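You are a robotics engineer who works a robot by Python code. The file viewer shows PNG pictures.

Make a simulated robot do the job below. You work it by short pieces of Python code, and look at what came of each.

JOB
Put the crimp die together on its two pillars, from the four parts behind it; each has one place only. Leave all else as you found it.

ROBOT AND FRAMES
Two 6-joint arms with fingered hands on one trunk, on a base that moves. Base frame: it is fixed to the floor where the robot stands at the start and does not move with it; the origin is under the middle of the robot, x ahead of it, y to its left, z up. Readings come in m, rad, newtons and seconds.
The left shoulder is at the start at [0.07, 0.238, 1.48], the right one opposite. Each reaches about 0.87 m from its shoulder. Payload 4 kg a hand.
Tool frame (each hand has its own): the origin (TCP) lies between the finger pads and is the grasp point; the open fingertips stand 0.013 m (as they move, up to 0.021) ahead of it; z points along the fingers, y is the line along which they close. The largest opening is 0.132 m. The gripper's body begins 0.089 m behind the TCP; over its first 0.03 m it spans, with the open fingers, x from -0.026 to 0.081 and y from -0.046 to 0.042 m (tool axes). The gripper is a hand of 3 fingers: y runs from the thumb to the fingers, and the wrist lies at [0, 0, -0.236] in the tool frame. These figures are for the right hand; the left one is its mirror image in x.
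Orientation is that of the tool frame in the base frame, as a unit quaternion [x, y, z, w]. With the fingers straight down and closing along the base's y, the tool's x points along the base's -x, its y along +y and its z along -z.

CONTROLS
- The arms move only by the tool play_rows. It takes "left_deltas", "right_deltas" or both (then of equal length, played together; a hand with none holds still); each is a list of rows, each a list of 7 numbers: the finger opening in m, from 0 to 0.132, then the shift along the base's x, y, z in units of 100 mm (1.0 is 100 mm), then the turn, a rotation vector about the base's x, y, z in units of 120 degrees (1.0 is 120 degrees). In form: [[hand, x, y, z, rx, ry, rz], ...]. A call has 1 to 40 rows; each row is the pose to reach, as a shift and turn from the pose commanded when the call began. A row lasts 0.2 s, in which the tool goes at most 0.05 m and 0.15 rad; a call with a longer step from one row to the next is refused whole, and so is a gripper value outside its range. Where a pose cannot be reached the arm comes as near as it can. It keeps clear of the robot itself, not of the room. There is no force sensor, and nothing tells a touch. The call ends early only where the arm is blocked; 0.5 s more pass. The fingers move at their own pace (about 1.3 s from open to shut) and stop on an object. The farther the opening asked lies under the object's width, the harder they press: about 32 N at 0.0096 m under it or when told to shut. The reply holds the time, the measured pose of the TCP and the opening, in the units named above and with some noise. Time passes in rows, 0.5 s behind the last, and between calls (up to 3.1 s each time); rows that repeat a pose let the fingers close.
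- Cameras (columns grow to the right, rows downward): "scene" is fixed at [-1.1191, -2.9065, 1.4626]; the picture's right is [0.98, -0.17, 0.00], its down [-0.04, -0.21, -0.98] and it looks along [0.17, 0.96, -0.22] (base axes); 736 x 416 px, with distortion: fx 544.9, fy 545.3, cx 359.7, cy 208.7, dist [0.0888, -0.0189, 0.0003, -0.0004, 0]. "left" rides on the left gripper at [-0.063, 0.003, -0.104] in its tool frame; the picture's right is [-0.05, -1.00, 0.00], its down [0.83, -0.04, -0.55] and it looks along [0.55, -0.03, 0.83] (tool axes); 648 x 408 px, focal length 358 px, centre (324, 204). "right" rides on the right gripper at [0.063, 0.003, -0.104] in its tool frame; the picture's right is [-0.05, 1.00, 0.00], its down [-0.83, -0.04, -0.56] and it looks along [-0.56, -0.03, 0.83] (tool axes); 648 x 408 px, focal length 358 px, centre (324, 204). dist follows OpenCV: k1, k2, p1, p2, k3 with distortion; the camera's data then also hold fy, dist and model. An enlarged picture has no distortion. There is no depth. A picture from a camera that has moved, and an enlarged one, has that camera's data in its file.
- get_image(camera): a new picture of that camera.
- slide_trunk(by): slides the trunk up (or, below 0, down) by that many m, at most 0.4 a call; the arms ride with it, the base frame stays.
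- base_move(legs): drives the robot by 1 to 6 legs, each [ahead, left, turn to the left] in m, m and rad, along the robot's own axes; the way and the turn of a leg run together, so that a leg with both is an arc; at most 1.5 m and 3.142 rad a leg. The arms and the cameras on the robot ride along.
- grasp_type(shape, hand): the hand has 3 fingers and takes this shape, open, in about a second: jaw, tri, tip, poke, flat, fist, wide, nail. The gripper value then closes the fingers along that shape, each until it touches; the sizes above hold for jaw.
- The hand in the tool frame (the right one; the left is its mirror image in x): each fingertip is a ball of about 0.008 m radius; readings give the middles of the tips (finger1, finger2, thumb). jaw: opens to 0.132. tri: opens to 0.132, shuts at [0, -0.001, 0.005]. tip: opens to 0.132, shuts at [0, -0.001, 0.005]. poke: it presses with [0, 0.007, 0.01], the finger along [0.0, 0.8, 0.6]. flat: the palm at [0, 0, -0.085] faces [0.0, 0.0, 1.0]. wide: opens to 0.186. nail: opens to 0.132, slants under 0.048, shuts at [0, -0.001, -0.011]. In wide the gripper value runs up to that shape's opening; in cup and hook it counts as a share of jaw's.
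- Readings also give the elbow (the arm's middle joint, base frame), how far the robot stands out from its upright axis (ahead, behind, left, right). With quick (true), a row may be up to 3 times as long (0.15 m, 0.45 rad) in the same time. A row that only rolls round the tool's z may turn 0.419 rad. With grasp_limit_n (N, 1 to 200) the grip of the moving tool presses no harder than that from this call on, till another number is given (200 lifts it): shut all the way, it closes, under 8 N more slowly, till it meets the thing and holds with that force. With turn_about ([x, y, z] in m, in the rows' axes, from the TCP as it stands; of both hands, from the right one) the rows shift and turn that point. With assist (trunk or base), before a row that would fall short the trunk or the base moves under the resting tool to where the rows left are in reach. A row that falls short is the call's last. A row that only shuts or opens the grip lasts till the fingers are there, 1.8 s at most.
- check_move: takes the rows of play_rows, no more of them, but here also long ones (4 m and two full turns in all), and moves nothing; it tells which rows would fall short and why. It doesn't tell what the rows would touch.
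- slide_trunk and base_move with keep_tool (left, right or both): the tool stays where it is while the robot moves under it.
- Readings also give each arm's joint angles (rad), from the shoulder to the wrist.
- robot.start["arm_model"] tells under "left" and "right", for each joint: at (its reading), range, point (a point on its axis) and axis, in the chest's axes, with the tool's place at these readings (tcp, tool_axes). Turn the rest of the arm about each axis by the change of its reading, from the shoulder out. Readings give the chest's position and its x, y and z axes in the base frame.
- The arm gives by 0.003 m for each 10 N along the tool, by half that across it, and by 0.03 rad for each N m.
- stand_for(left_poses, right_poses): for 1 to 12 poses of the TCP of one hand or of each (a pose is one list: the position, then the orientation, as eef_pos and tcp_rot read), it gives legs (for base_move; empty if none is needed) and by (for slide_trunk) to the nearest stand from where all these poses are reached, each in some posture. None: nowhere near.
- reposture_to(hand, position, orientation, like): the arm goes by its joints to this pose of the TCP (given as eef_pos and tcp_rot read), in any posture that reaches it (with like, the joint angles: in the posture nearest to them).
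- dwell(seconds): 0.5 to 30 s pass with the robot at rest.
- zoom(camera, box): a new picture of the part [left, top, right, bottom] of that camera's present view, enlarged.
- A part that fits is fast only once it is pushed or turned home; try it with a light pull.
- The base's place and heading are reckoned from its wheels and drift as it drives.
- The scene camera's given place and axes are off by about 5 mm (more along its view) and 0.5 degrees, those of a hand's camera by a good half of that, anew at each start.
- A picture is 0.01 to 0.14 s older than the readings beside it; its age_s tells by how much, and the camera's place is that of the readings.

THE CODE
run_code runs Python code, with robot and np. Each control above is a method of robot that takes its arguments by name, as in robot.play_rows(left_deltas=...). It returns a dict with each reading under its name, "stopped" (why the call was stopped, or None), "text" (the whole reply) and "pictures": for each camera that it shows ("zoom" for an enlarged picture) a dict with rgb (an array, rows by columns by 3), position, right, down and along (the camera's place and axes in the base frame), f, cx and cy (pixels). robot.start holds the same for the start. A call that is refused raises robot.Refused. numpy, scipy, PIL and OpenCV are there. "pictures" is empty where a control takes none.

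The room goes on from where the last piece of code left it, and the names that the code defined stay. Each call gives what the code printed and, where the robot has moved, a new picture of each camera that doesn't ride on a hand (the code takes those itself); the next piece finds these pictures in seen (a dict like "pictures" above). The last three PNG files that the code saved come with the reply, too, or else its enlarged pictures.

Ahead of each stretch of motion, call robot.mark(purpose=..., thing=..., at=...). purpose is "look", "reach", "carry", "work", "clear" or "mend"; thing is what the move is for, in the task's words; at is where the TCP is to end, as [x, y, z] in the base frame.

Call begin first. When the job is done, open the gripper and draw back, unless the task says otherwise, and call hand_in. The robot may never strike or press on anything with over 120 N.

Request:
begin()

```text
The code runs in /workdir/runs/start0.
time: 0.0
left_eef_pos: [0.6139, 0.0939, 1.0258]
left_tcp_rot: [-0.001, 1.0, 0.0, -0.002]
left_grip_width: 0.1323
left_shape: jaw
left_fingertips: [[-0.0127, 0.0749, 0.0053], [0.012, 0.0738, 0.0045], [-0.0001, -0.075, 0.0042]]
left_joint angles: [0.735, -0.265, 0.0, 0.892, -0.195, -1.642, 1.738]
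left_elbow: [0.299, 0.1525, 1.2701]
right_eef_pos: [0.3231, -0.2005, 0.9399]
right_tcp_rot: [0.0, 1.0, -0.001, -0.002]
right_grip_width: 0.1319
right_shape: jaw
right_fingertips: [[0.0125, 0.0745, 0.0047], [-0.0123, 0.0743, 0.0048], [0.0, -0.0749, 0.0042]]
right_joint angles: [-0.305, -0.171, 0.0, 2.002, -0.164, -1.688, -1.642]
right_elbow: [0.0033, -0.1832, 1.1708]
trunk travel left (down, up): [-0.925, 0.015]
robot x, y, heading: [-0.0013, 0.0016, 0.001]
stands out: [0.701, 0.235, 0.305, 0.301]
chest position: [0.0023, -0.0005, 1.4786]
chest axes: [[1.0, 0.0, -0.0022], [0.0, 1.0, 0.0002], [0.0022, -0.0002, 1.0]]
at 0 s; pictures: scene
```

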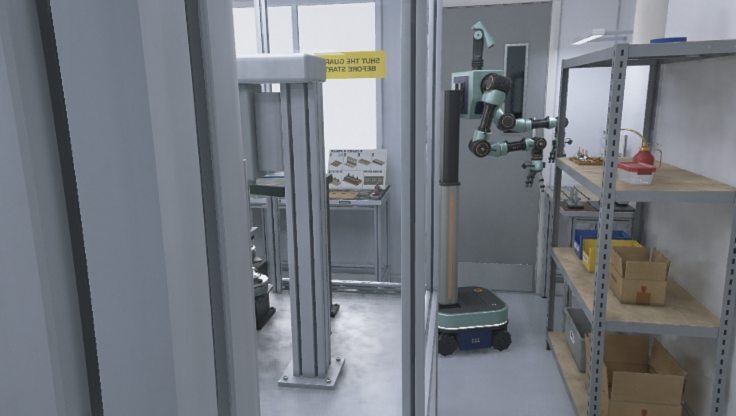

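```python
from PIL import Image
import json
def save(p,name):
    Image.fromarray(p['rgb']).save(name)
r=robot.get_image(camera='left'); L0=r['pictures']['left']; save(L0,'l0.png')
r=robot.get_image(camera='right'); R0=r['pictures']['right']; save(R0,'r0.png')
print(r['text'])
r=robot.zoom(camera='scene',box=[520,130,660,230]); save(r['pictures']['zoom'],'z0.png')
print({k:v for k,v in L0.items() if k!='rgb'})
print({k:v for k,v in R0.items() if k!='rgb'})
print(robot.start.keys())
print(robot.start['arm_model'])
```

```text
taken
{'position': array([0.6747, 0.0979, 1.1306]), 'right': array([ 0.0517, -0.9987,  0.0027]), 'down': array([-0.8306, -0.0415,  0.5554]), 'along': array([-0.5546, -0.0309, -0.8315]), 'f': 358.3, 'cx': 324.0, 'cy': 204.0, 'age_s': 0.1}
{'position': array([ 0.2608, -0.1984,  1.0461]), 'right': array([5.220e-02, 9.986e-01, 6.000e-04]), 'down': array([ 0.8316, -0.0437,  0.5536]), 'along': array([ 0.5529, -0.0284, -0.8328]), 'f': 358.3, 'cx': 324.0, 'cy': 204.0, 'age_s': 0.078}
dict_keys(['stopped', 'text', 'time', 'left_eef_pos', 'left_tcp_rot', 'left_grip_width', 'left_shape', 'left_fingertips', 'left_joint angles', 'left_elbow', 'right_eef_pos', 'right_tcp_rot', 'right_grip_width', 'right_shape', 'right_fingertips', 'right_joint angles', 'right_elbow', 'trunk travel left (down, up)', 'robot x, y, heading', 'stands out', 'chest position', 'chest axes', 'pictures', 'arm_model'])
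{'left': {'at': [0.73496, -0.26564, 0.0, 0.89151, -0.19635, -1.64166, 1.73782], 'range': [[-1.15192, 2.96706], [-0.40143, 2.56563], [0.0, 0.0], [0.03491, 2.51327], [-2.86234, 2.86234], [-2.00713, 2.00713], [-3.00197, 3.00197]], 'point': [[0.0668, 0.1682, 0.0005], [0.0668, 0.238, 0.0005], [0.1291, 0.2128, -0.0682], [0.2968, 0.1538, -0.2083], [0.3973, 0.131, -0.2301], [0.6083, 0.0956, -0.2142], [0.6084, 0.0956, -0.2692]], 'axis': [[0.0, -1.0, 0.0002], [0.7404, 0.0002, 0.6722], [0.0, 0.0, 0.0], [-0.1765, -0.9649, 0.1947], [-0.9835, 0.165, -0.0742], [-0.1654, -0.9862, 0.0001], [-0.0033, 0.0007, 1.0]], 'slides': [False, False, False, False, False, False, False], 'tcp': [0.609, 0.0955, -0.4505], 'tool_axes': [[-1.0, -0.0009, -0.0033], [-0.0009, 1.0, -0.0007], [0.0033, -0.0007, -1.0]]}, 'right': {'at': [-0.30578, -0.17157, 0.0, 2.00119, -0.16458, -1.68826, -1.64235], 'range': [[-1.15192, 2.96706], [-0.40143, 2.56563], [0.0, 0.0], [0.03491, 2.51327], [-2.86234, 2.86234], [-2.00713, 2.00713], [-3.00197, 3.00197]], 'point': [[0.0668, -0.1675, 0.0006], [0.0668, -0.2373, 0.0006], [0.0384, -0.2209, -0.0898], [0.0009, -0.1826, -0.3097], [0.1048, -0.1852, -0.3268], [0.3172, -0.2005, -0.301], [0.3173, -0.2005, -0.356]], 'axis': [[0.0, -1.0, 0.0002], [-0.9543, 0.0001, 0.299], [0.0, 0.0, 0.0], [-0.0511, -0.9853, -0.1628], [0.9901, -0.0712, 0.1206], [-0.0717, -0.9974, -0.0002], [0.0034, -0.0001, -1.0]], 'slides': [False, False, False, False, False, False, False], 'tcp': [0.318, -0.2005, -0.5373], 'tool_axes': [[-1.0, 0.0002, -0.0034], [0.0002, 1.0, -0.0001], [0.0034, -0.0001, -1.0]]}}
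at 0 s; pictures: l0.png, r0.png, z0.png
```

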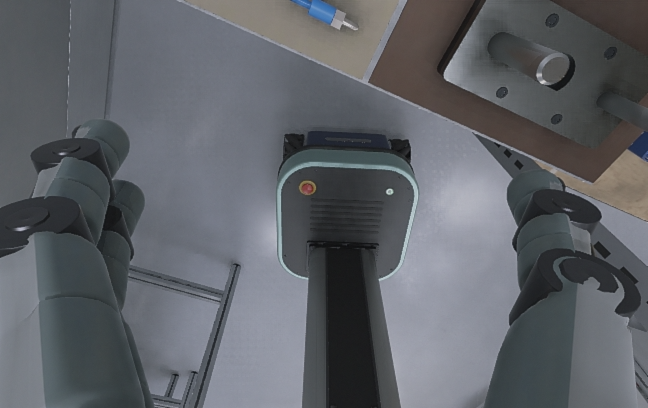

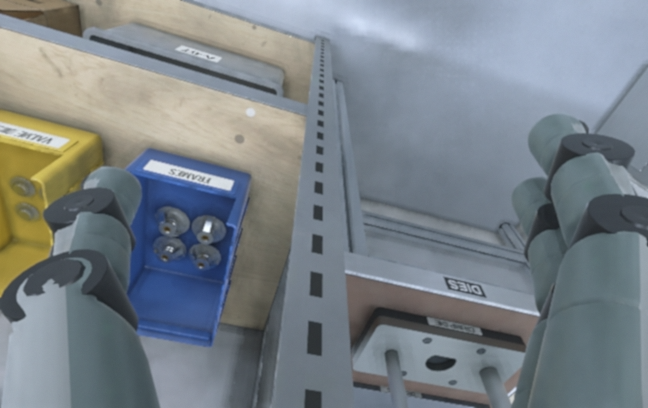

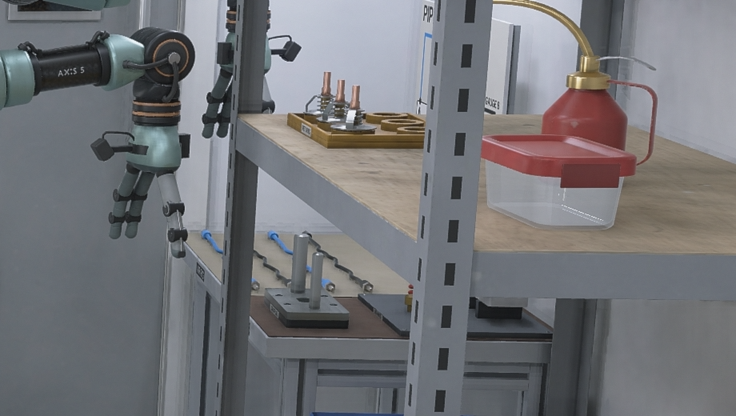

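```python
r=robot.zoom(camera='scene',box=[555,165,645,225]); Z1=r['pictures']['zoom']; save(Z1,'z1.png')
r=robot.zoom(camera='left',box=[420,0,648,190]); Z2=r['pictures']['zoom']; save(Z2,'z2.png')
r=robot.zoom(camera='right',box=[330,240,560,408]); Z3=r['pictures']['zoom']; save(Z3,'z3.png')
for z in (Z1,Z2,Z3): print({k:v for k,v in z.items() if k!='rgb'}, z['rgb'].shape)
print({k:v for k,v in robot.start['pictures']['scene'].items() if k!='rgb'})
```

```text
{'position': array([-1.1191, -2.9065,  1.4626]), 'right': array([ 0.9846, -0.1747,  0.    ]), 'down': array([-0.038 , -0.2143, -0.976 ]), 'along': array([ 0.1705,  0.961 , -0.2176]), 'f': 3820.0, 'cx': -1288.3, 'cy': 303.0, 'age_s': 0.096} (416, 736, 3)
{'position': array([0.6747, 0.0979, 1.1306]), 'right': array([ 0.0517, -0.9987,  0.0027]), 'down': array([-0.8306, -0.0415,  0.5554]), 'along': array([-0.5546, -0.0309, -0.8315]), 'f': 769.5, 'cx': -47.7, 'cy': 438.1, 'age_s': 0.1} (408, 648, 3)
{'position': array([ 0.2608, -0.1984,  1.0461]), 'right': array([5.220e-02, 9.986e-01, 6.000e-04]), 'down': array([ 0.8316, -0.0437,  0.5536]), 'along': array([ 0.5529, -0.0284, -0.8328]), 'f': 870.2, 'cx': 30.1, 'cy': -87.4, 'age_s': 0.078} (408, 648, 3)
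{'position': array([-1.1191, -2.9065,  1.4626]), 'right': array([ 0.9846, -0.1747,  0.    ]), 'down': array([-0.038 , -0.2143, -0.976 ]), 'along': array([ 0.1705,  0.961 , -0.2176]), 'f': 544.9, 'cx': 359.7, 'cy': 208.7, 'fy': 545.3, 'dist': array([ 0.0888, -0.0189,  0.0003, -0.0004,  0.    ]), 'model': 'radial', 'age_s': 0.096}
at 0 s; pictures: z1.png, z2.png, z3.png
```

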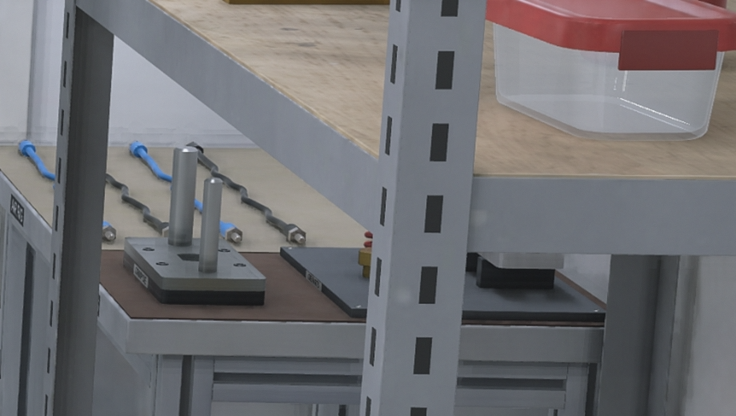

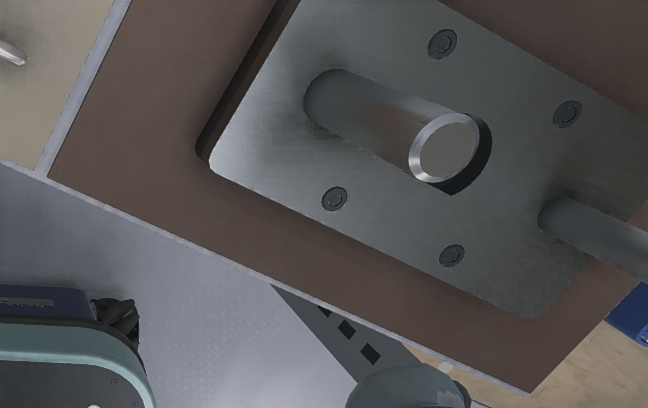

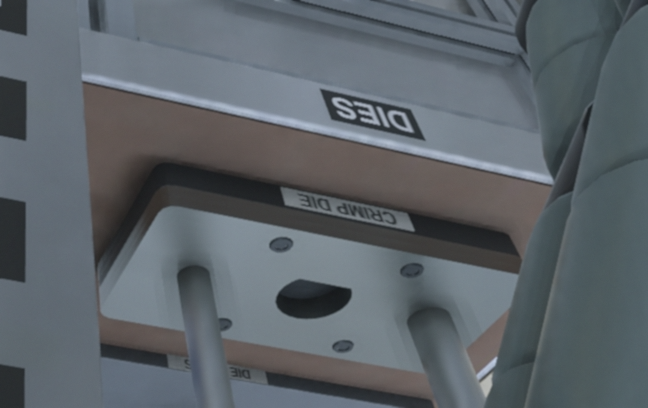

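```python
import cv2
from scipy.spatial.transform import Rotation as Rot
np.set_printoptions(precision=4,suppress=True)
def ray(p,u,v):
    x=(u-p['cx'])/p['f']; y=(v-p['cy'])/p.get('fy',p['f'])
    d=p['along']+x*p['right']+y*p['down']; return np.array(p['position']),d/np.linalg.norm(d)
def tri(*obs):
    A=np.zeros((3,3));b=np.zeros(3);rs=[]
    for p,u,v in obs:
        o,d=ray(p,u,v);M=np.eye(3)-np.outer(d,d);A+=M;b+=M@o;rs.append((o,M))
    X=np.linalg.solve(A,b)
    return X,[round(float(np.linalg.norm(M@(X-o))),4) for o,M in rs]
def onz(p,u,v,z):
    o,d=ray(p,u,v); return o+d*(z-o[2])/d[2]
def proj(p,X):
    d=np.array(X)-p['position']; zc=d@p['along']
    return np.array([p['cx']+p['f']*(d@p['right'])/zc,p['cy']+p['f']*(d@p['down'])/zc])
Z1n={k:v for k,v in Z1.items() if k!='dist'}
for a,b in [((452,256),(281,244)),((334,198),(411,270)),((442,44),(343,346)),((567,113),(224,324)),((335,100),(430,320)),((563,218),(194,275))]:
    print(tri((Z2,*a),(Z3,*b)))
print('thick top',tri((Z2,444,147),(Z1,185,149)))
print('thick base',tri((Z2,335,100),(Z1,180,243)))
print('thin base',tri((Z2,563,218),(Z1,208,270)))
```

```text
(array([ 0.5723, -0.1131,  0.8274]), [0.0002, 0.0002])
(array([ 0.593 , -0.0571,  0.8271]), [0.0002, 0.0002])
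(array([ 0.6483, -0.0773,  0.8274]), [0.0004, 0.0004])
(array([ 0.6282, -0.1324,  0.8276]), [0.0007, 0.0007])
(array([ 0.628 , -0.0439,  0.829 ]), [0.0013, 0.0013])
(array([ 0.5901, -0.1482,  0.829 ]), [0.0013, 0.0013])
thick top (array([ 0.6285, -0.0484,  0.8979]), [0.0002, 0.0002])
thick base (array([ 0.6283, -0.0508,  0.8188]), [0.0015, 0.0015])
thin base (array([ 0.5891, -0.1583,  0.8198]), [0.0015, 0.0015])
at 0 s; pictures: none, as the robot has not moved
```

```python
r=robot.zoom(camera='scene',box=[590,180,650,214]); Z4=r['pictures']['zoom']; save(Z4,'z4.png')
r=robot.zoom(camera='scene',box=[420,0,736,416]); Z5=r['pictures']['zoom']; save(Z5,'z5.png')
r=robot.zoom(camera='scene',box=[520,20,736,200]); Z6=r['pictures']['zoom']; save(Z6,'z6.png')
for u,v in [(282,249),(352,312),(604,314),(100,283),(130,320),(604,326)]:
    print((u,v),onz(Z1,u,v,0.803))
print('bench corners from left cam',onz(Z2,49,177,0.8),onz(Z2,528,393,0.8),onz(Z2,130,0,0.8))
print('corner',tri((Z2,528,393),(Z1,130,320)))
```

```text
(282, 249) [ 0.7444 -0.0189  0.803 ]
(352, 312) [ 0.6602 -0.2505  0.803 ]
(604, 314) [ 0.8504 -0.2914  0.803 ]
(100, 283) [ 0.5215 -0.117   0.803 ]
(130, 320) [ 0.4735 -0.2461  0.803 ]
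(604, 326) [ 0.823  -0.3293  0.803 ]
bench corners from left cam [0.5884 0.0518 0.8   ] [ 0.4955 -0.1996  0.8   ] [0.6546 0.0293 0.8   ]
corner (array([ 0.4942, -0.2067,  0.7936]), [0.0025, 0.0025])
at 0 s; pictures: z4.png, z5.png, z6.png
```

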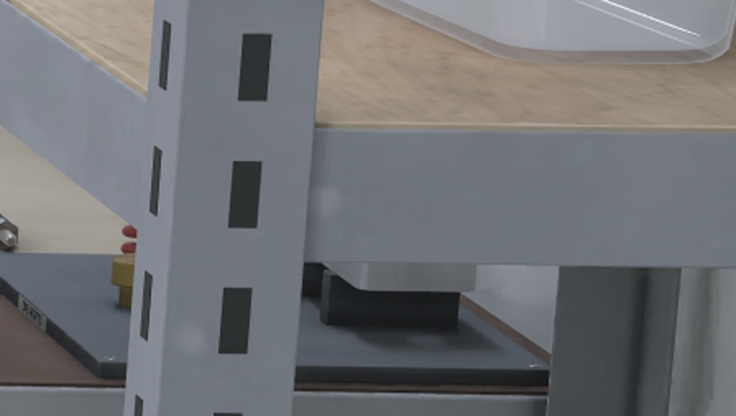

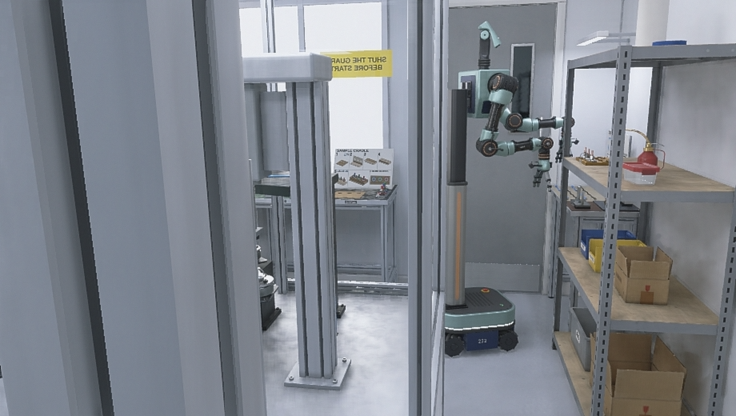

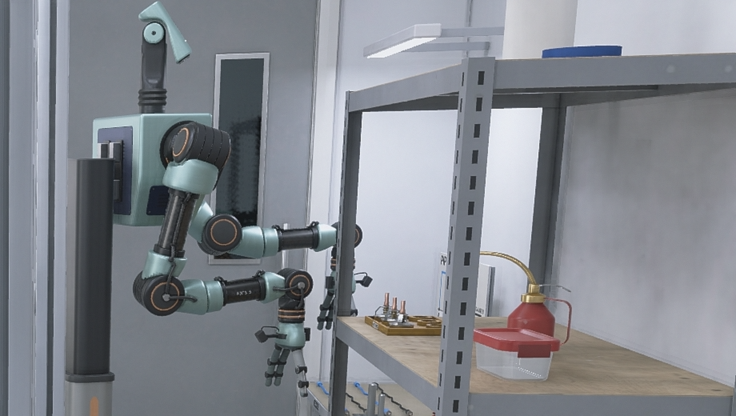

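```python
s=[tri((Z2,*a),(Z3,*b))[0] for a,b in [((452,256),(281,244)),((334,198),(411,270)),((442,44),(343,346)),((567,113),(224,324))]]
vv=(s[1]-s[0]+s[2]-s[3]); uu=(s[3]-s[0]+s[2]-s[1])
print(np.degrees(np.arctan2(vv[1],vv[0]))-90,np.degrees(np.arctan2(uu[1],uu[0])))
TH=np.radians(-19.8)
U=np.array([np.cos(TH),np.sin(TH),0]);V=np.array([-np.sin(TH),np.cos(TH),0]);Zh=np.array([0,0,1.])
def uv(X): X=np.array(X); return np.array([X@U,X@V,X[2]])
def xy(u,v,z): return u*U+v*V+z*Zh
def onv(p,a,b,v):
    o,d=ray(p,a,b); return uv(o+d*(v-o@V)/(d@V))
def onu(p,a,b,u):
    o,d=ray(p,a,b); return uv(o+d*(u-o@U)/(d@U))
print('die centre',uv(np.mean(s,0)))
print('bench corners',[uv(onz(Z2,*q,0.8)) for q in [(49,177),(528,393),(130,0)]])
print('bench rear edge',uv(onz(Z4,462,293,0.8)),uv(onz(Z4,552,362,0.8)))
print('bench right edge',uv(onz(Z4,0,385,0.8)),uv(onz(Z4,550,395,0.8)))
print('tray',uv(onz(Z4,100,366,0.808)),uv(onz(Z4,550,371,0.808)),uv(onz(Z4,0,254,0.808)))
print('block',uv(onz(Z4,328,325,0.808)),uv(onz(Z4,458,328,0.808)))
print('post foot',uv(onz(R0,314,38,0)),uv(onz(R0,329,38,0)))
print('post edges at u=.46',onu(R0,283,300,0.46),onu(R0,346,300,0.46),onu(R0,351,400,0.46))
print('post in scene',onv(Z1,60,150,-0.05),onv(Z1,105,150,-0.05),' rear',onv(Z4,558,300,-0.05),onv(Z4,682,300,-0.05))
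print('shelf corner',onv(Z6,337,317,-0.05),'top',onv(Z6,348,92,-0.05))
for v in (0.3,0.45,0.6): print('board',v,onv(Z6,441,253,v),onv(Z6,494,266,v),'lamp',onv(Z6,365,52,v))
print('base front',[onz(L0,*q,z) for q,z in [((310,131),0.2),((386,134),0.2),((285,135),0.08),((410,141),0.08),((350,149),0.3),((277,215),0.3),((419,200),0.3)]])
print('left wall',uv(onz(L0,110,115,0)),uv(onz(L0,118,0,0)))
r=robot.zoom(camera='scene',box=[570,90,670,170]); Z7=r['pictures']['zoom']; save(Z7,'z7.png')
r=robot.zoom(camera='scene',box=[420,220,620,380]); Z8=r['pictures']['zoom']; save(Z8,'z8.png')
r=robot.zoom(camera='right',box=[280,0,648,300]); Z9=r['pictures']['zoom']; save(Z9,'z9.png')
```

```text
-20.200108795408042 -19.510712685696536
die centre [0.6065 0.1174 0.8274]
bench corners [array([0.536, 0.248, 0.8  ]), array([ 0.5338, -0.0199,  0.8   ]), array([0.606 , 0.2493, 0.8   ])]
bench rear edge [0.9152 0.1988 0.8   ] [0.9113 0.0486 0.8   ]
bench right edge [ 0.6577 -0.0418  0.8   ] [ 0.8902 -0.0219  0.8   ]
tray [ 0.7009 -0.0318  0.808 ] [ 0.8931 -0.009   0.808 ] [0.7132 0.216  0.808 ]
block [0.8232 0.0748 0.808 ] [0.8793 0.078  0.808 ]
post foot [ 0.4744 -0.0768  0.    ] [ 0.4628 -0.0383  0.    ]
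post edges at u=.46 [ 0.46   -0.0764  0.9161] [ 0.46   -0.0407  0.9071] [ 0.46   -0.0414  0.9634]
post in scene [ 0.4707 -0.05    0.9317] [ 0.5041 -0.05    0.9328]  rear [ 0.8804 -0.05    0.8481] [ 0.9303 -0.05    0.8499]
shelf corner [ 0.4737 -0.05    1.0893] top [ 0.4597 -0.05    1.5887]
board 0.3 [0.7721 0.3    1.2123] [0.8995 0.3    1.1818] lamp [0.5526 0.3    1.6974]
board 0.45 [0.809  0.45   1.2013] [0.942  0.45   1.1695] lamp [0.5799 0.45   1.7077]
board 0.6 [0.846  0.6    1.1903] [0.9845 0.6    1.1571] lamp [0.6072 0.6    1.718 ]
base front [array([0.2931, 0.1142, 0.2   ]), array([ 0.295 , -0.0958,  0.2   ]), array([0.2267, 0.1939, 0.08  ]), array([ 0.2265, -0.2   ,  0.08  ]), array([0.2911, 0.01  , 0.3   ]), array([0.0764, 0.1986, 0.3   ]), array([ 0.1471, -0.1951,  0.3   ])]
left wall [-0.0408  0.802   0.    ] [0.3096 0.8083 0.    ]
at 0 s; pictures: z7.png, z8.png, z9.png
```

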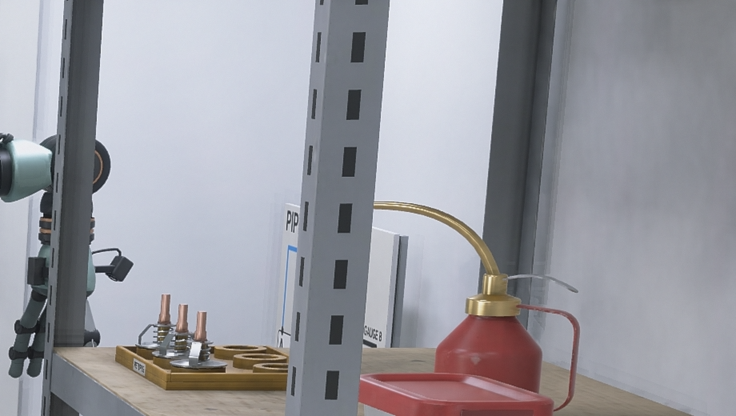

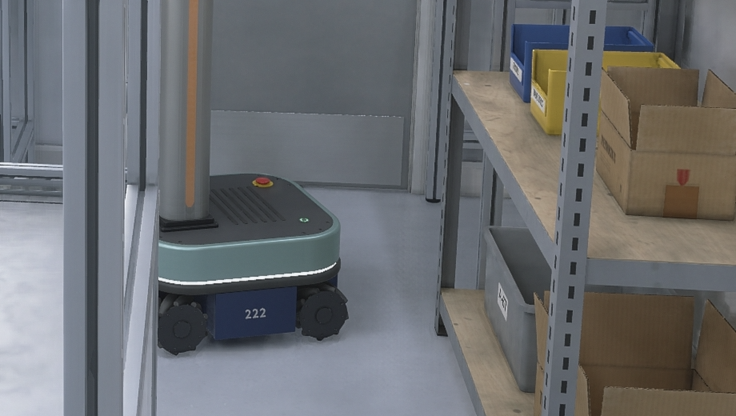

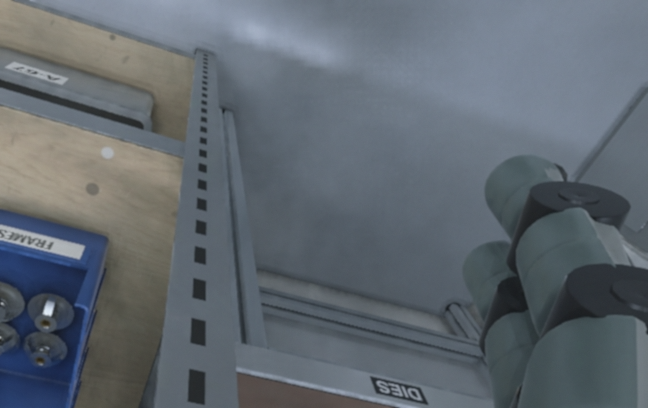

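```python
from scipy.optimize import least_squares
AM=robot.start['arm_model']
def fk(hand,q):
    m=AM[hand]; R=np.eye(3); t=np.zeros(3); pts=[]
    for i in range(7):
        p=np.array(m['point'][i]); a=np.array(m['axis'][i])
        pts.append(R@p+t)
        if np.linalg.norm(a)<0.5: continue
        Ri=Rot.from_rotvec(a/np.linalg.norm(a)*(q[i]-m['at'][i])).as_matrix()
        t=R@(p-Ri@p)+t; R=R@Ri
    return R@np.array(m['tcp'])+t, R@np.array(m['tool_axes']).T, np.array(pts)
def Rz(a): return Rot.from_rotvec([0,0,a]).as_matrix()
def Rdown(hand,camdir):
    # tool straight down, hand camera standing out toward bench-frame heading camdir (deg)
    R0_=np.diag([-1.,1,-1]); a=np.radians(camdir)+TH
    return Rz(a if hand=='left' else a-np.pi)@R0_
IDX=[0,1,3,4,5,6]
def ik(hand,P,R,stand,q0):
    # stand: (u,v,heading rel. bench deg, chest z)
    C=xy(stand[0],stand[1],stand[3]); Rc=Rz(TH+np.radians(stand[2]))
    Pl=Rc.T@(P-C); Rl=Rc.T@R
    rg=np.array(AM[hand]['range'])[IDX]
    def f(x):
        q=np.zeros(7);q[IDX]=x;p,Rr,_=fk(hand,q)
        return np.r_[p-Pl,0.2*Rot.from_matrix(Rr@Rl.T).as_rotvec()]
    s=least_squares(f,np.clip(np.array(q0)[IDX],rg[:,0]+1e-3,rg[:,1]-1e-3),bounds=(rg[:,0],rg[:,1]))
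    q=np.zeros(7);q[IDX]=s.x; pts=fk(hand,q)[2]
    return q,np.linalg.norm(s.fun),np.array([uv(Rc@p+C) for p in pts])
tg=[(0.606,0.117,0.83),(0.606,0.117,0.95),(0.85,0.117,0.83),(0.85,0.117,0.95),(0.75,0.04,0.82),(0.75,0.2,0.82)]
for stand in [(0.2,0.15,-30,1.38),(0.2,0.15,-30,1.42),(0.22,0.1,-30,1.40),(0.19,0.05,-40,1.40),(0.2,0.12,-45,1.40)]:
    print(stand)
    for t in tg:
        q,e,pts=ik('left',xy(*t),Rdown('left',-90),stand,[0.7,-0.2,0,1,0,-1.6,0.5])
        print('  ',t,np.round(q,2),round(e,4),'elbow',np.round(pts[3],2))
for stand in [(0.26,0.38,0,1.38),(0.26,0.4,-10,1.38)]:
    print(stand)
    for t in tg:
        q,e,pts=ik('right',xy(*t),Rdown('right',90),stand,[0.7,-0.2,0,1,0,-1.6,0])
        print('  ',t,np.round(q,2),round(e,4),'elbow',np.round(pts[3],2))
```

```text
(0.2, 0.15, -30, 1.38)
   (0.606, 0.117, 0.83) [-0.15 -0.23  0.    1.81 -0.23 -1.66  0.47] 0.0 elbow [0.33 0.27 1.07]
   (0.606, 0.117, 0.95) [-0.08 -0.36  0.    2.12 -0.39 -2.    0.32] 0.0 elbow [0.33 0.22 1.08]
   (0.85, 0.117, 0.83) [ 0.6   0.11  0.    0.85  0.09 -1.45  0.45] 0.0 elbow [0.57 0.25 1.13]
   (0.85, 0.117, 0.95) [ 0.58  0.13  0.    1.25  0.11 -1.84  0.48] 0.0 elbow [0.57 0.26 1.13]
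   (0.75, 0.04, 0.82) [ 0.4  -0.12  0.    1.13 -0.11 -1.53  0.58] 0.0 elbow [0.49 0.21 1.1 ]
   (0.75, 0.2, 0.82) [ 0.12  0.21  0.    1.48  0.21 -1.61  0.5 ] 0.0 elbow [0.47 0.35 1.07]
(0.2, 0.15, -30, 1.42)
   (0.606, 0.117, 0.83) [-0.14 -0.2   0.    1.68 -0.2  -1.54  0.5 ] 0.0 elbow [0.33 0.27 1.11]
   (0.606, 0.117, 0.95) [-0.12 -0.31  0.    2.03 -0.33 -1.89  0.38] 0.0 elbow [0.32 0.24 1.11]
   (0.85, 0.117, 0.83) [ 0.67  0.1   0.    0.59  0.08 -1.27  0.44] 0.0 elbow [0.58 0.24 1.19]
   (0.85, 0.117, 0.95) [ 0.57  0.12  0.    1.15  0.1  -1.72  0.47] 0.0 elbow [0.57 0.26 1.17]
   (0.75, 0.04, 0.82) [ 0.43 -0.11  0.    0.95 -0.1  -1.38  0.59] 0.0 elbow [0.5  0.21 1.14]
   (0.75, 0.2, 0.82) [ 0.14  0.19  0.    1.34  0.19 -1.48  0.48] 0.0 elbow [0.47 0.34 1.11]
(0.22, 0.1, -30, 1.4)
   (0.606, 0.117, 0.83) [-0.28 -0.12  0.    1.88 -0.12 -1.6   0.49] 0.0 elbow [0.33 0.27 1.09]
   (0.606, 0.117, 0.95) [-0.23 -0.2   0.    2.22 -0.21 -1.98  0.39] 0.0 elbow [0.33 0.24 1.09]
   (0.85, 0.117, 0.83) [ 0.44  0.18  0.    1.02  0.16 -1.47  0.43] 0.0 elbow [0.57 0.24 1.13]
   (0.85, 0.117, 0.95) [ 0.43  0.23  0.    1.4   0.22 -1.84  0.48] 0.0 elbow [0.57 0.26 1.13]
   (0.75, 0.04, 0.82) [ 0.25 -0.06  0.    1.28 -0.06 -1.53  0.54] 0.0 elbow [0.48 0.2  1.1 ]
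   (0.75, 0.2, 0.82) [-0.01  0.32  0.    1.54  0.32 -1.53  0.51] 0.0 elbow [0.47 0.35 1.1 ]
(0.19, 0.05, -40, 1.4)
   (0.606, 0.117, 0.83) [-0.45  0.36  0.    1.97  0.33 -1.5   0.84] 0.0 elbow [0.39 0.34 1.12]
   (0.606, 0.117, 0.95) [-0.46  0.68  0.    2.32  0.61 -1.72  1.14] 0.0 elbow [0.46 0.4  1.16]
   (0.85, 0.117, 0.83) [ 0.25  0.51  0.    1.13  0.5  -1.43  0.48] 0.0 elbow [0.57 0.25 1.14]
   (0.85, 0.117, 0.95) [ 0.21  0.68  0.    1.49  0.67 -1.72  0.64] 0.0 elbow [0.59 0.29 1.16]
   (0.75, 0.04, 0.82) [ 0.08  0.3   0.    1.44  0.3  -1.53  0.66] 0.0 elbow [0.5  0.23 1.1 ]
   (0.75, 0.2, 0.82) [-0.26  0.73  0.    1.56  0.73 -1.3   0.69] 0.0 elbow [0.51 0.37 1.16]
(0.2, 0.12, -45, 1.4)
   (0.606, 0.117, 0.83) [-0.39  0.21  0.    1.96  0.19 -1.56  0.86] 0.0 elbow [0.4  0.35 1.1 ]
   (0.606, 0.117, 0.95) [-0.36  0.37  0.    2.31  0.36 -1.9   1.04] 0.0 elbow [0.44 0.38 1.11]
   (0.85, 0.117, 0.83) [ 0.22  0.49  0.    1.18  0.48 -1.45  0.6 ] 0.0 elbow [0.59 0.28 1.13]
   (0.85, 0.117, 0.95) [ 0.2   0.65  0.    1.53  0.64 -1.74  0.76] 0.0 elbow [0.61 0.32 1.16]
   (0.75, 0.04, 0.82) [ 0.11  0.24  0.    1.43  0.24 -1.54  0.75] 0.0 elbow [0.52 0.25 1.09]
   (0.75, 0.2, 0.82) [-0.27  0.67  0.    1.62  0.66 -1.34  0.82] 0.0 elbow [0.53 0.41 1.15]
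(0.26, 0.38, 0, 1.38)
   (0.606, 0.117, 0.83) [-0.21  0.1   0.    1.89  0.1  -1.68  0.03] 0.0 elbow [0.29 0.11 1.06]
   (0.606, 0.117, 0.95) [-0.17  0.2   0.    2.22  0.23 -2.01  0.14] 0.008 elbow [0.31 0.08 1.07]
   (0.85, 0.117, 0.83) [ 0.64  0.05  0.    0.78  0.04 -1.42 -0.03] 0.0 elbow [0.54 0.13 1.14]
   (0.85, 0.117, 0.95) [ 0.62  0.06  0.    1.2   0.05 -1.82 -0.02] 0.0 elbow [0.54 0.12 1.14]
   (0.75, 0.04, 0.82) [ 0.26  0.24  0.    1.3   0.23 -1.56 -0.06] 0.0 elbow [0.44 0.07 1.09]
   (0.75, 0.2, 0.82) [ 0.25 -0.14  0.    1.34 -0.13 -1.59  0.03] 0.0 elbow [0.43 0.19 1.08]
(0.26, 0.4, -10, 1.38)
   (0.606, 0.117, 0.83) [-0.08 -0.06  0.    1.76 -0.07 -1.69 -0.19] 0.0 elbow [0.29 0.17 1.06]
   (0.606, 0.117, 0.95) [-0.03 -0.12  0.    2.08 -0.14 -2.01 -0.24] 0.0103 elbow [0.31 0.19 1.06]
   (0.85, 0.117, 0.83) [ 0.96 -0.09  0.    0.19 -0.06 -1.13 -0.07] 0.0064 elbow [0.56 0.14 1.22]
   (0.85, 0.117, 0.95) [ 0.79 -0.11  0.    0.9  -0.08 -1.69 -0.1 ] 0.0 elbow [0.53 0.15 1.18]
   (0.75, 0.04, 0.82) [ 0.45  0.06  0.    1.06  0.06 -1.51 -0.21] 0.0 elbow [0.44 0.11 1.11]
   (0.75, 0.2, 0.82) [ 0.37 -0.26  0.    1.13 -0.25 -1.51 -0.06] 0.0 elbow [0.44 0.21 1.1 ]
at 0 s; pictures: none, as the robot has not moved
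```

```python
stand=(0.2,0.12,-35)
for cz in (1.48,1.44):
  print('chest',cz)
  for t in [(0.60,0.13,1.02)]+tg:
    for cd in (180,):
        q,e,pts=ik('left',xy(*t),Rdown('left',cd),stand+(cz,),[0.3,0,0,1.5,0,-1.6,-1])
        print('  ',t,np.round(q,2),round(e,4),'elbow',np.round(pts[3],2))
dth=TH+np.radians(stand[2]); D=xy(stand[0],stand[1],0)
leg=(Rz(-dth/2)@D/(np.sin(dth/2)/(dth/2)))[:2]; print(leg,dth)
for s_ in np.linspace(0.001,1,8):
    a=dth*s_; c=Rz(a/2)@np.r_[leg*s_,0]*(np.sin(a/2)/(a/2))
    f=lambda p: np.round(uv(c+Rz(a)@np.array(p))[:2],3)
    print(round(s_,2),'c',f([0,0,0]),'Rhand',f([0.323,-0.2,0]),'Rfinger',f([0.335,-0.118,0]),'FL',f([.235,.2,0]),'FR',f([.235,-.2,0]),'RR',f([-.235,-.2,0]),'RL',f([-.235,.2,0]),'L',f([0.322,0.238,0]))
rs=[robot.get_image(camera='left') for i in range(8)]
print(rs[0].keys())
```

```text
chest 1.48
   (0.6, 0.13, 1.02) [-0.24 -0.    0.    2.21 -0.   -1.97 -0.96] 0.0 elbow [0.35 0.3  1.16]
   (0.606, 0.117, 0.83) [-0.2  -0.02  0.    1.57 -0.02 -1.36 -0.96] 0.0 elbow [0.36 0.29 1.16]
   (0.606, 0.117, 0.95) [-0.25 -0.03  0.    1.99 -0.03 -1.74 -0.97] 0.0 elbow [0.35 0.3  1.16]
   (0.85, 0.117, 0.83) [ 0.71  0.21  0.    0.26  0.19 -0.99 -1.2 ] 0.0 elbow [0.62 0.2  1.26]
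   (0.85, 0.117, 0.95) [ 0.42  0.28  0.    1.14  0.25 -1.58 -1.08] 0.0 elbow [0.57 0.26 1.21]
   (0.75, 0.04, 0.82) [ 0.37  0.02  0.    0.85  0.02 -1.22 -0.98] 0.0 elbow [0.51 0.2  1.19]
   (0.75, 0.2, 0.82) [ 0.06  0.31  0.    1.19  0.33 -1.27 -1.08] 0.0 elbow [0.49 0.33 1.18]
chest 1.44
   (0.6, 0.13, 1.02) [-0.26 -0.01  0.    2.33 -0.01 -2.01 -0.97] 0.015 elbow [0.35 0.31 1.12]
   (0.606, 0.117, 0.83) [-0.23 -0.02  0.    1.72 -0.02 -1.49 -0.96] 0.0 elbow [0.35 0.3  1.12]
   (0.606, 0.117, 0.95) [-0.23 -0.04  0.    2.1  -0.04 -1.87 -0.98] 0.0 elbow [0.35 0.29 1.12]
   (0.85, 0.117, 0.83) [ 0.51  0.23  0.    0.76  0.21 -1.29 -1.14] 0.0 elbow [0.58 0.24 1.18]
   (0.85, 0.117, 0.95) [ 0.42  0.3   0.    1.27  0.28 -1.7  -1.05] 0.0 elbow [0.57 0.27 1.17]
   (0.75, 0.04, 0.82) [ 0.3   0.02  0.    1.08  0.02 -1.38 -0.97] 0.0 elbow [0.5  0.21 1.14]
   (0.75, 0.2, 0.82) [ 0.01  0.35  0.    1.37  0.36 -1.39 -1.03] 0.0 elbow [0.48 0.35 1.14]
[0.1895 0.1511] -0.9564404300928926
0.0 c [0. 0.] Rhand [ 0.372 -0.079] Rfinger [0.355 0.002] FL [0.154 0.268] FR [ 0.289 -0.109] RR [-0.153 -0.267] RL [-0.289  0.109] L [0.223 0.333]
0.14 c [0.02  0.028] Rhand [ 0.378 -0.101] Rfinger [ 0.372 -0.018] FL [0.209 0.273] FR [ 0.292 -0.119] RR [-0.168 -0.216] RL [-0.251  0.175] L [0.286 0.328]
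0.29 c [0.044 0.053] Rhand [ 0.38  -0.123] Rfinger [ 0.387 -0.04 ] FL [0.264 0.27 ] FR [ 0.293 -0.129] RR [-0.176 -0.163] RL [-0.205  0.236] L [0.348 0.314]
0.43 c [0.071 0.075] Rhand [ 0.38  -0.145] Rfinger [ 0.398 -0.064] FL [0.318 0.259] FR [ 0.292 -0.14 ] RR [-0.177 -0.109] RL [-0.151  0.29 ] L [0.408 0.292]
0.57 c [0.101 0.093] Rhand [ 0.377 -0.168] Rfinger [ 0.405 -0.09 ] FL [0.371 0.242] FR [ 0.291 -0.15 ] RR [-0.17  -0.056] RL [-0.09   0.336] L [0.464 0.262]
0.71 c [0.132 0.106] Rhand [ 0.371 -0.189] Rfinger [ 0.409 -0.116] FL [0.42  0.217] FR [ 0.288 -0.16 ] RR [-0.156 -0.004] RL [-0.023  0.373] L [0.515 0.224]
0.86 c [0.166 0.116] Rhand [ 0.362 -0.21 ] Rfinger [ 0.41  -0.142] FL [0.466 0.186] FR [ 0.283 -0.17 ] RR [-0.135  0.045] RL [0.048 0.401] L [0.561 0.18 ]
1.0 c [0.2  0.12] Rhand [ 0.35  -0.229] Rfinger [ 0.407 -0.169] FL [0.507 0.149] FR [ 0.278 -0.179] RR [-0.107  0.091] RL [0.122 0.419] L [0.6  0.13]
dict_keys(['stopped', 'text', 'taken', 'pictures'])
at 0 s; pictures: none, as the robot has not moved
```

```python
print(np.array([r['pictures']['left']['position'] for r in rs]).std(0), np.array([r['pictures']['left']['along'] for r in rs]).std(0))
last=robot.start
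def pose(hand='left',r=None):
    r=r or last
    return np.array(r[hand+'_eef_pos']),Rot.from_quat(r[hand+'_tcp_rot']).as_matrix()
def ease(n):
    t=np.arange(1,n+1)/n
    return t-0.5*np.sin(2*np.pi*t)/(2*np.pi)
def rows_to(dp,rv,g0,g1=None,n=None,vmax=0.045,wmax=0.14):
    dp=np.array(dp,float);rv=np.array(rv,float);g1=g0 if g1 is None else g1
    n=n or max(2,int(np.ceil(1.5*max(np.linalg.norm(dp)/vmax,np.linalg.norm(rv)/wmax))))
    return [[g0+(g1-g0)*s]+list(dp*s*10)+list(rv*s/np.radians(120)) for s in ease(n)]
def show(r,hand='left'):
    P,R=pose(hand,r)
    print('t',r['time'],'stopped',r['stopped'],hand,'uvz',uv(P),'rotvec from down',np.degrees(Rot.from_matrix(R@np.diag([-1.,1,-1])).as_rotvec()),'grip',r[hand+'_grip_width'],'q',r[hand+'_joint angles'],'chest',r['chest position'])
P,R=pose()
lr=rows_to(np.array([0.322,0.238,1.02])-P,[0,0,np.radians(-145.2)],0.132,n=27)
rr=rows_to([-0.05,0,0],[0,0,0],0.132,n=27)
print(robot.check_move(left_deltas=lr,right_deltas=rr)['text'])
```

```text
[0. 0. 0.] [0. 0. 0.]
left hand would fall short: row 4, 5, 6, 7, 8, 9, 10, 11, 12, 13, 14, 15, 16, 17, 18, 19, 20, 21, 22, 23, 24, 25, 26, 27 (row 4: the arm would meet the robot's body; short by 0.005 m and 0.035 rad; another posture of the arm reaches the last pose; with assist the robot looks for a place from which the rows are in reach)
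right hand would fall short: row 3, 4, 5, 6, 7, 8, 9, 10, 11, 12, 13, 14, 15, 16, 17, 18, 19, 20, 21, 22, 23, 24, 25, 26, 27 (row 3: the arm would meet the robot's body; short by 0.003 m and 0.0 rad; no clear posture reaches the last pose from here; it does with the base 0.071 m ahead and 0.071 to the left; it does with the tool turned by [0.0, 0.262, 0.0] rad about the base axes; with assist the robot looks for a place from which the rows are in reach)
left fingertips at the last pose, as now bent (base frame): [[0.353, 0.172, 1.016], [0.372, 0.186, 1.016], [0.277, 0.301, 1.017]]
right fingertips at the last pose, as now bent (base frame): [[0.259, -0.127, 0.936], [0.283, -0.127, 0.936], [0.271, -0.276, 0.937]]
at 0 s; pictures: scene
```

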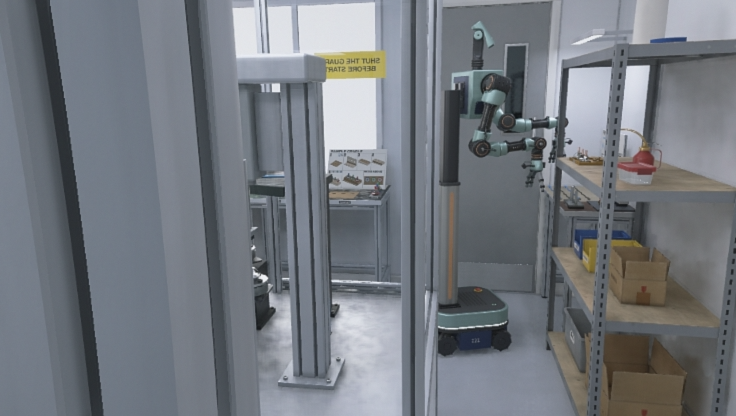

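```python
print(robot.check_move(left_deltas=lr)['text'])
rr=rows_to([-0.04,-0.04,0],[0,0,0],0.132,n=27)
print(robot.check_move(right_deltas=rr)['text'])
print(robot.check_move(left_deltas=lr,right_deltas=rr)['text'])
```

```text
left hand would fall short: row 4, 5, 6, 7, 8, 9, 10, 11, 12, 13, 14, 15, 16, 17, 18, 19, 20, 21, 22, 23, 24, 25, 26, 27 (row 4: the arm would meet the robot's body; short by 0.005 m and 0.035 rad; another posture of the arm reaches the last pose; with assist the robot looks for a place from which the rows are in reach)
left fingertips at the last pose, as now bent (base frame): [[0.353, 0.172, 1.016], [0.372, 0.186, 1.016], [0.277, 0.301, 1.017]]
every row is in reach
right fingertips at the last pose, as now bent (base frame): [[0.269, -0.167, 0.936], [0.293, -0.167, 0.936], [0.281, -0.316, 0.937]]
left hand would fall short: row 4, 5, 6, 7, 8, 9, 10, 11, 12, 13, 14, 15, 16, 17, 18, 19, 20, 21, 22, 23, 24, 25, 26, 27 (row 4: the arm would meet the robot's body; short by 0.005 m and 0.035 rad; another posture of the arm reaches the last pose; with assist the robot looks for a place from which the rows are in reach)
left fingertips at the last pose, as now bent (base frame): [[0.353, 0.172, 1.016], [0.372, 0.186, 1.016], [0.277, 0.301, 1.017]]
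right fingertips at the last pose, as now bent (base frame): [[0.269, -0.167, 0.936], [0.293, -0.167, 0.936], [0.281, -0.316, 0.937]]
at 0 s; pictures: scene
```

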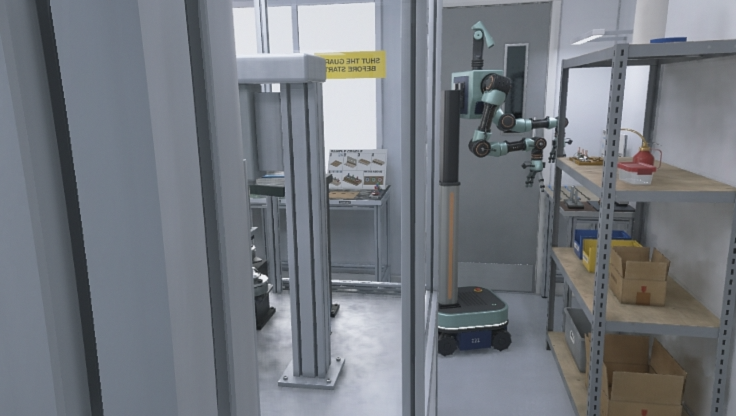

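```python
from math import comb
def bez(ctrl,s):
    ctrl=np.array(ctrl,float);n=len(ctrl)-1
    return sum(comb(n,i)*s**i*(1-s)**(n-i)*ctrl[i] for i in range(n+1))
def rows_bez(ctrl,rv,g0,g1=None,n=None,vmax=0.045,wmax=0.14,rspan=(0,1),gspan=(0,1)):
    # ctrl: shifts from the present pose (first point 0 implied); even pace along the curve with soft ends
    ctrl=[np.zeros(3)]+[np.array(c,float) for c in ctrl]; rv=np.array(rv,float); g1=g0 if g1 is None else g1
    ts=np.linspace(0,1,400); pts=np.array([bez(ctrl,t) for t in ts]); L=np.r_[0,np.cumsum(np.linalg.norm(np.diff(pts,axis=0),axis=1))]
    n=n or max(2,int(np.ceil(1.5*max(L[-1]/vmax,np.linalg.norm(rv)/wmax/(rspan[1]-rspan[0])))))
    out=[]
    for s in ease(n):
        p=bez(ctrl,np.interp(s*L[-1],L,ts)) if L[-1]>1e-9 else np.zeros(3)
        sr=np.clip((s-rspan[0])/(rspan[1]-rspan[0]),0,1); sg=np.clip((s-gspan[0])/(gspan[1]-gspan[0]),0,1)
        out.append([float(g0+(g1-g0)*sg)]+[float(a) for a in p*10]+[float(a) for a in rv*sr/np.radians(120)])
    return out
d=np.array([0.322,0.238,1.02])-P
lr=rows_bez([[-0.08,0.11,0],d],[0,0,np.radians(-145.2)],0.132,n=27)
c=robot.check_move(left_deltas=lr,right_deltas=rr)['text']; print(c)
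if c.startswith('every row'):
    robot.mark(purpose='reach',thing='crimp die parts',at=[0.322,0.238,1.02])
    last=robot.play_rows(left_deltas=lr,right_deltas=rr); print(last['text'])
    L1=robot.get_image(camera='left')['pictures']['left']; save(L1,'l1.png')
```

```text
every row is in reach
left fingertips at the last pose, as now bent (base frame): [[0.353, 0.172, 1.016], [0.372, 0.186, 1.016], [0.277, 0.301, 1.017]]
right fingertips at the last pose, as now bent (base frame): [[0.269, -0.167, 0.936], [0.293, -0.167, 0.936], [0.281, -0.316, 0.937]]
time: 6.5
left_eef_pos: [0.3215, 0.2384, 1.0199]
left_tcp_rot: [0.954, 0.299, 0.001, 0.001]
left_grip_width: 0.1323
left_shape: jaw
left_fingertips: [[-0.0127, 0.0749, 0.0053], [0.012, 0.0738, 0.0045], [-0.0001, -0.075, 0.0042]]
left_joint angles: [-0.257, 0.01, 0.0, 2.229, 0.01, -1.969, -0.956]
left_elbow: [0.0168, 0.2439, 1.1626]
right_eef_pos: [0.2806, -0.2396, 0.9394]
right_tcp_rot: [0.0, 1.0, -0.001, -0.002]
right_grip_width: 0.1319
right_shape: jaw
right_fingertips: [[0.0125, 0.0745, 0.0047], [-0.0123, 0.0743, 0.0048], [0.0, -0.0749, 0.0042]]
right_joint angles: [-0.429, 0.014, 0.0, 2.1, 0.012, -1.67, -1.564]
right_elbow: [-0.0366, -0.24, 1.1778]
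left joints allow a turn about the tool's z of: [1.92, -3.84]
right joints allow a turn about the tool's z of: [4.538, -1.396]
trunk travel left (down, up): [-0.925, 0.015]
robot x, y, heading: [-0.0013, 0.0016, 0.001]
stands out: [0.385, 0.235, 0.315, 0.326]
chest position: [0.0006, -0.0008, 1.4788]
chest axes: [[1.0, 0.0, -0.0008], [0.0, 1.0, 0.0001], [0.0008, -0.0001, 1.0]]
at 6 s; pictures: scene, l1.png
```

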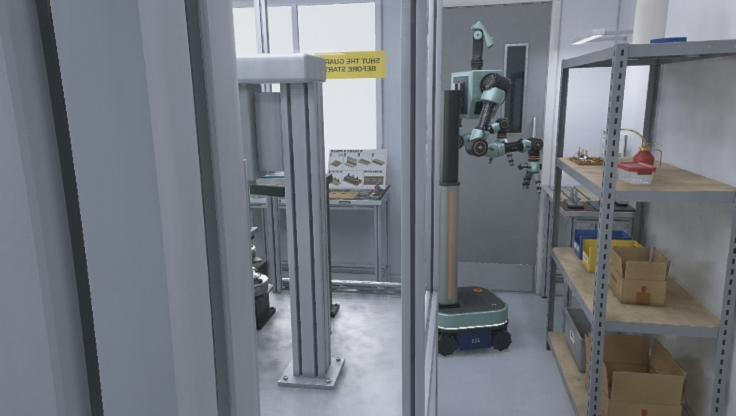

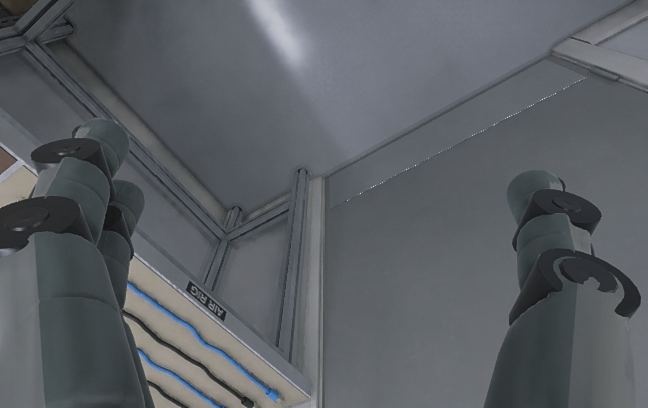

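```python
print('legs',uv(onz(L1,302,168,0)),uv(onz(L1,235,207,0)),uv(onz(L1,72,28,0)))
robot.mark(purpose='reach',thing='crimp die parts',at=list(xy(0.60,0.13,1.02)))
last=robot.base_move(legs=[[0.190,0.150,-0.957]]); print(last['text']); show(last)
L2=robot.get_image(camera='left')['pictures']['left']; save(L2,'l2.png')
R2=robot.get_image(camera='right')['pictures']['right']; save(R2,'r2.png')
```

```text
legs [0.577  0.7458 0.    ] [0.8868 0.7482 0.    ] [0.8775 0.0246 0.    ]
time: 9.6
left_eef_pos: [0.6049, -0.0774, 1.0204]
left_tcp_rot: [0.986, -0.168, 0.001, 0.0]
left_grip_width: 0.1323
left_shape: jaw
left_fingertips: [[-0.0127, 0.0749, 0.0053], [0.012, 0.0738, 0.0045], [-0.0001, -0.075, 0.0042]]
left_joint angles: [-0.257, 0.01, 0.0, 2.227, 0.01, -1.97, -0.956]
left_elbow: [0.4301, 0.1676, 1.1644]
right_eef_pos: [0.1915, -0.3252, 0.94]
right_tcp_rot: [0.455, 0.891, 0.001, -0.001]
right_grip_width: 0.1319
right_shape: jaw
right_fingertips: [[0.0125, 0.0745, 0.0047], [-0.0123, 0.0743, 0.0048], [0.0, -0.0749, 0.0042]]
right_joint angles: [-0.429, 0.016, 0.0, 2.098, 0.016, -1.67, -1.562]
right_elbow: [0.0046, -0.0686, 1.1753]
trunk travel left (down, up): [-0.925, 0.015]
robot x, y, heading: [0.2262, 0.042, -0.942]
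stands out: [0.384, 0.269, 0.315, 0.327]
chest position: [0.2235, 0.0423, 1.479]
chest axes: [[0.5863, -0.8101, -0.0002], [0.8101, 0.5863, 0.0004], [-0.0002, -0.0004, 1.0]]
t 9.6 stopped None left uvz [0.5954 0.1321 1.0204] rotvec from down [ -0.1629   0.     160.6609] grip 0.1323 q [-0.257, 0.01, 0.0, 2.227, 0.01, -1.97, -0.956] chest [0.2235, 0.0423, 1.479]
at 10 s; pictures: scene, l2.png, r2.png
```

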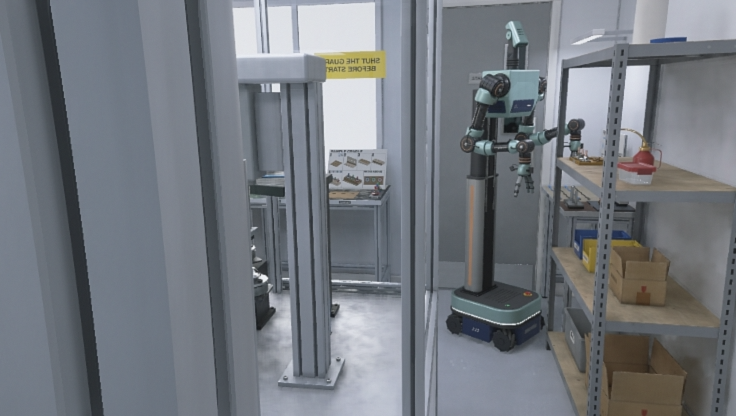

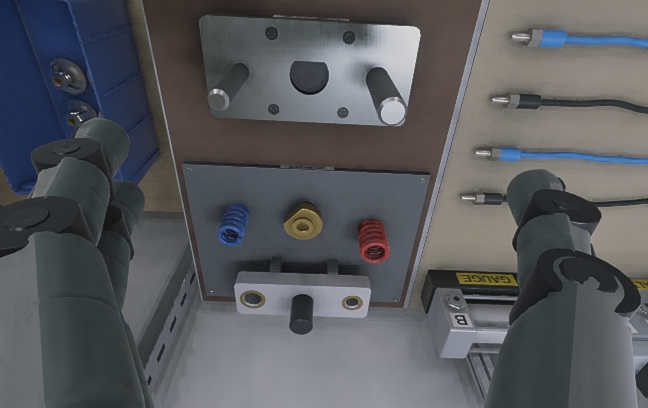

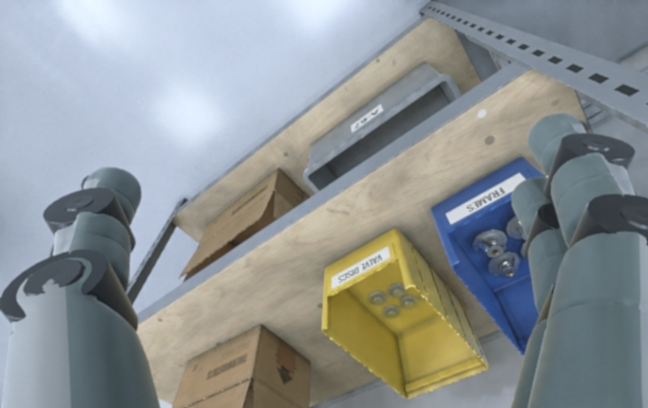

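```python
def zoom(box,name=None,cam='left'):
    z=robot.zoom(camera=cam,box=[int(round(b)) for b in box])['pictures']['zoom']
    if name: save(z,name)
    return z
A_die=zoom([190,0,430,150],'a_die.png')
A_row=zoom([205,170,405,296],'a_row.png')
A_top=zoom([222,240,382,341],'a_top.png')
```

```text
at 10 s; pictures: a_die.png, a_row.png, a_top.png
```

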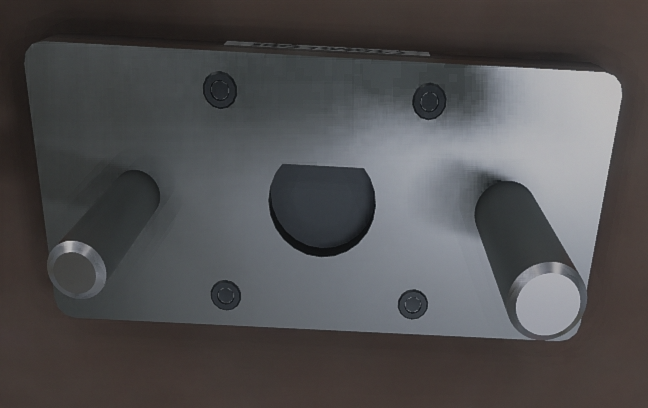

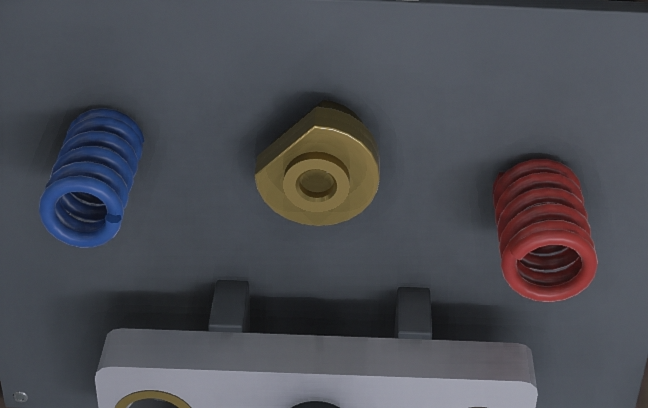

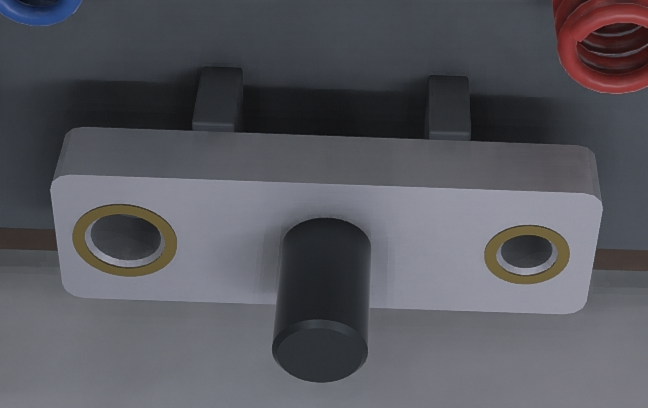

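```python
A_ins=zoom([258,190,350,248],'a_ins.png')
A_hole=zoom([262,48,356,107],'a_hole.png')
S1=zoom([585,185,625,208],'s1.png','scene')
for z in (A_die,A_row,A_top,A_ins,A_hole): print(z['f'],z['cx'],z['cy'],z['position'],z['along'])
print([uv(onz(A_die,*q,0.8274)) for q in [(220,90),(429,101),(412,304),(226,295)]])
print([uv(x) for x in s])
```

```text
967.5 361.8 550.8 [ 0.5431 -0.0603  1.1249] [ 0.5314 -0.155  -0.8328]
1160.3 385.5 110.1 [ 0.5431 -0.0603  1.1249] [ 0.5314 -0.155  -0.8328]
1447.5 412.9 -145.4 [ 0.5431 -0.0603  1.1249] [ 0.5314 -0.155  -0.8328]
2520.7 464.7 98.5 [ 0.5431 -0.0603  1.1249] [ 0.5314 -0.155  -0.8328]
2470.2 427.4 1076.0 [ 0.5431 -0.0603  1.1249] [ 0.5314 -0.155  -0.8328]
[array([0.5763, 0.0902, 0.8274]), array([0.5756, 0.149 , 0.8274]), array([0.6344, 0.1495, 0.8274]), array([0.6351, 0.091 , 0.8274])]
[array([0.5767, 0.0874, 0.8274]), array([0.5773, 0.1471, 0.8271]), array([0.6362, 0.1469, 0.8274]), array([0.6359, 0.0882, 0.8276])]
at 10 s; pictures: a_ins.png, a_hole.png, s1.png
```

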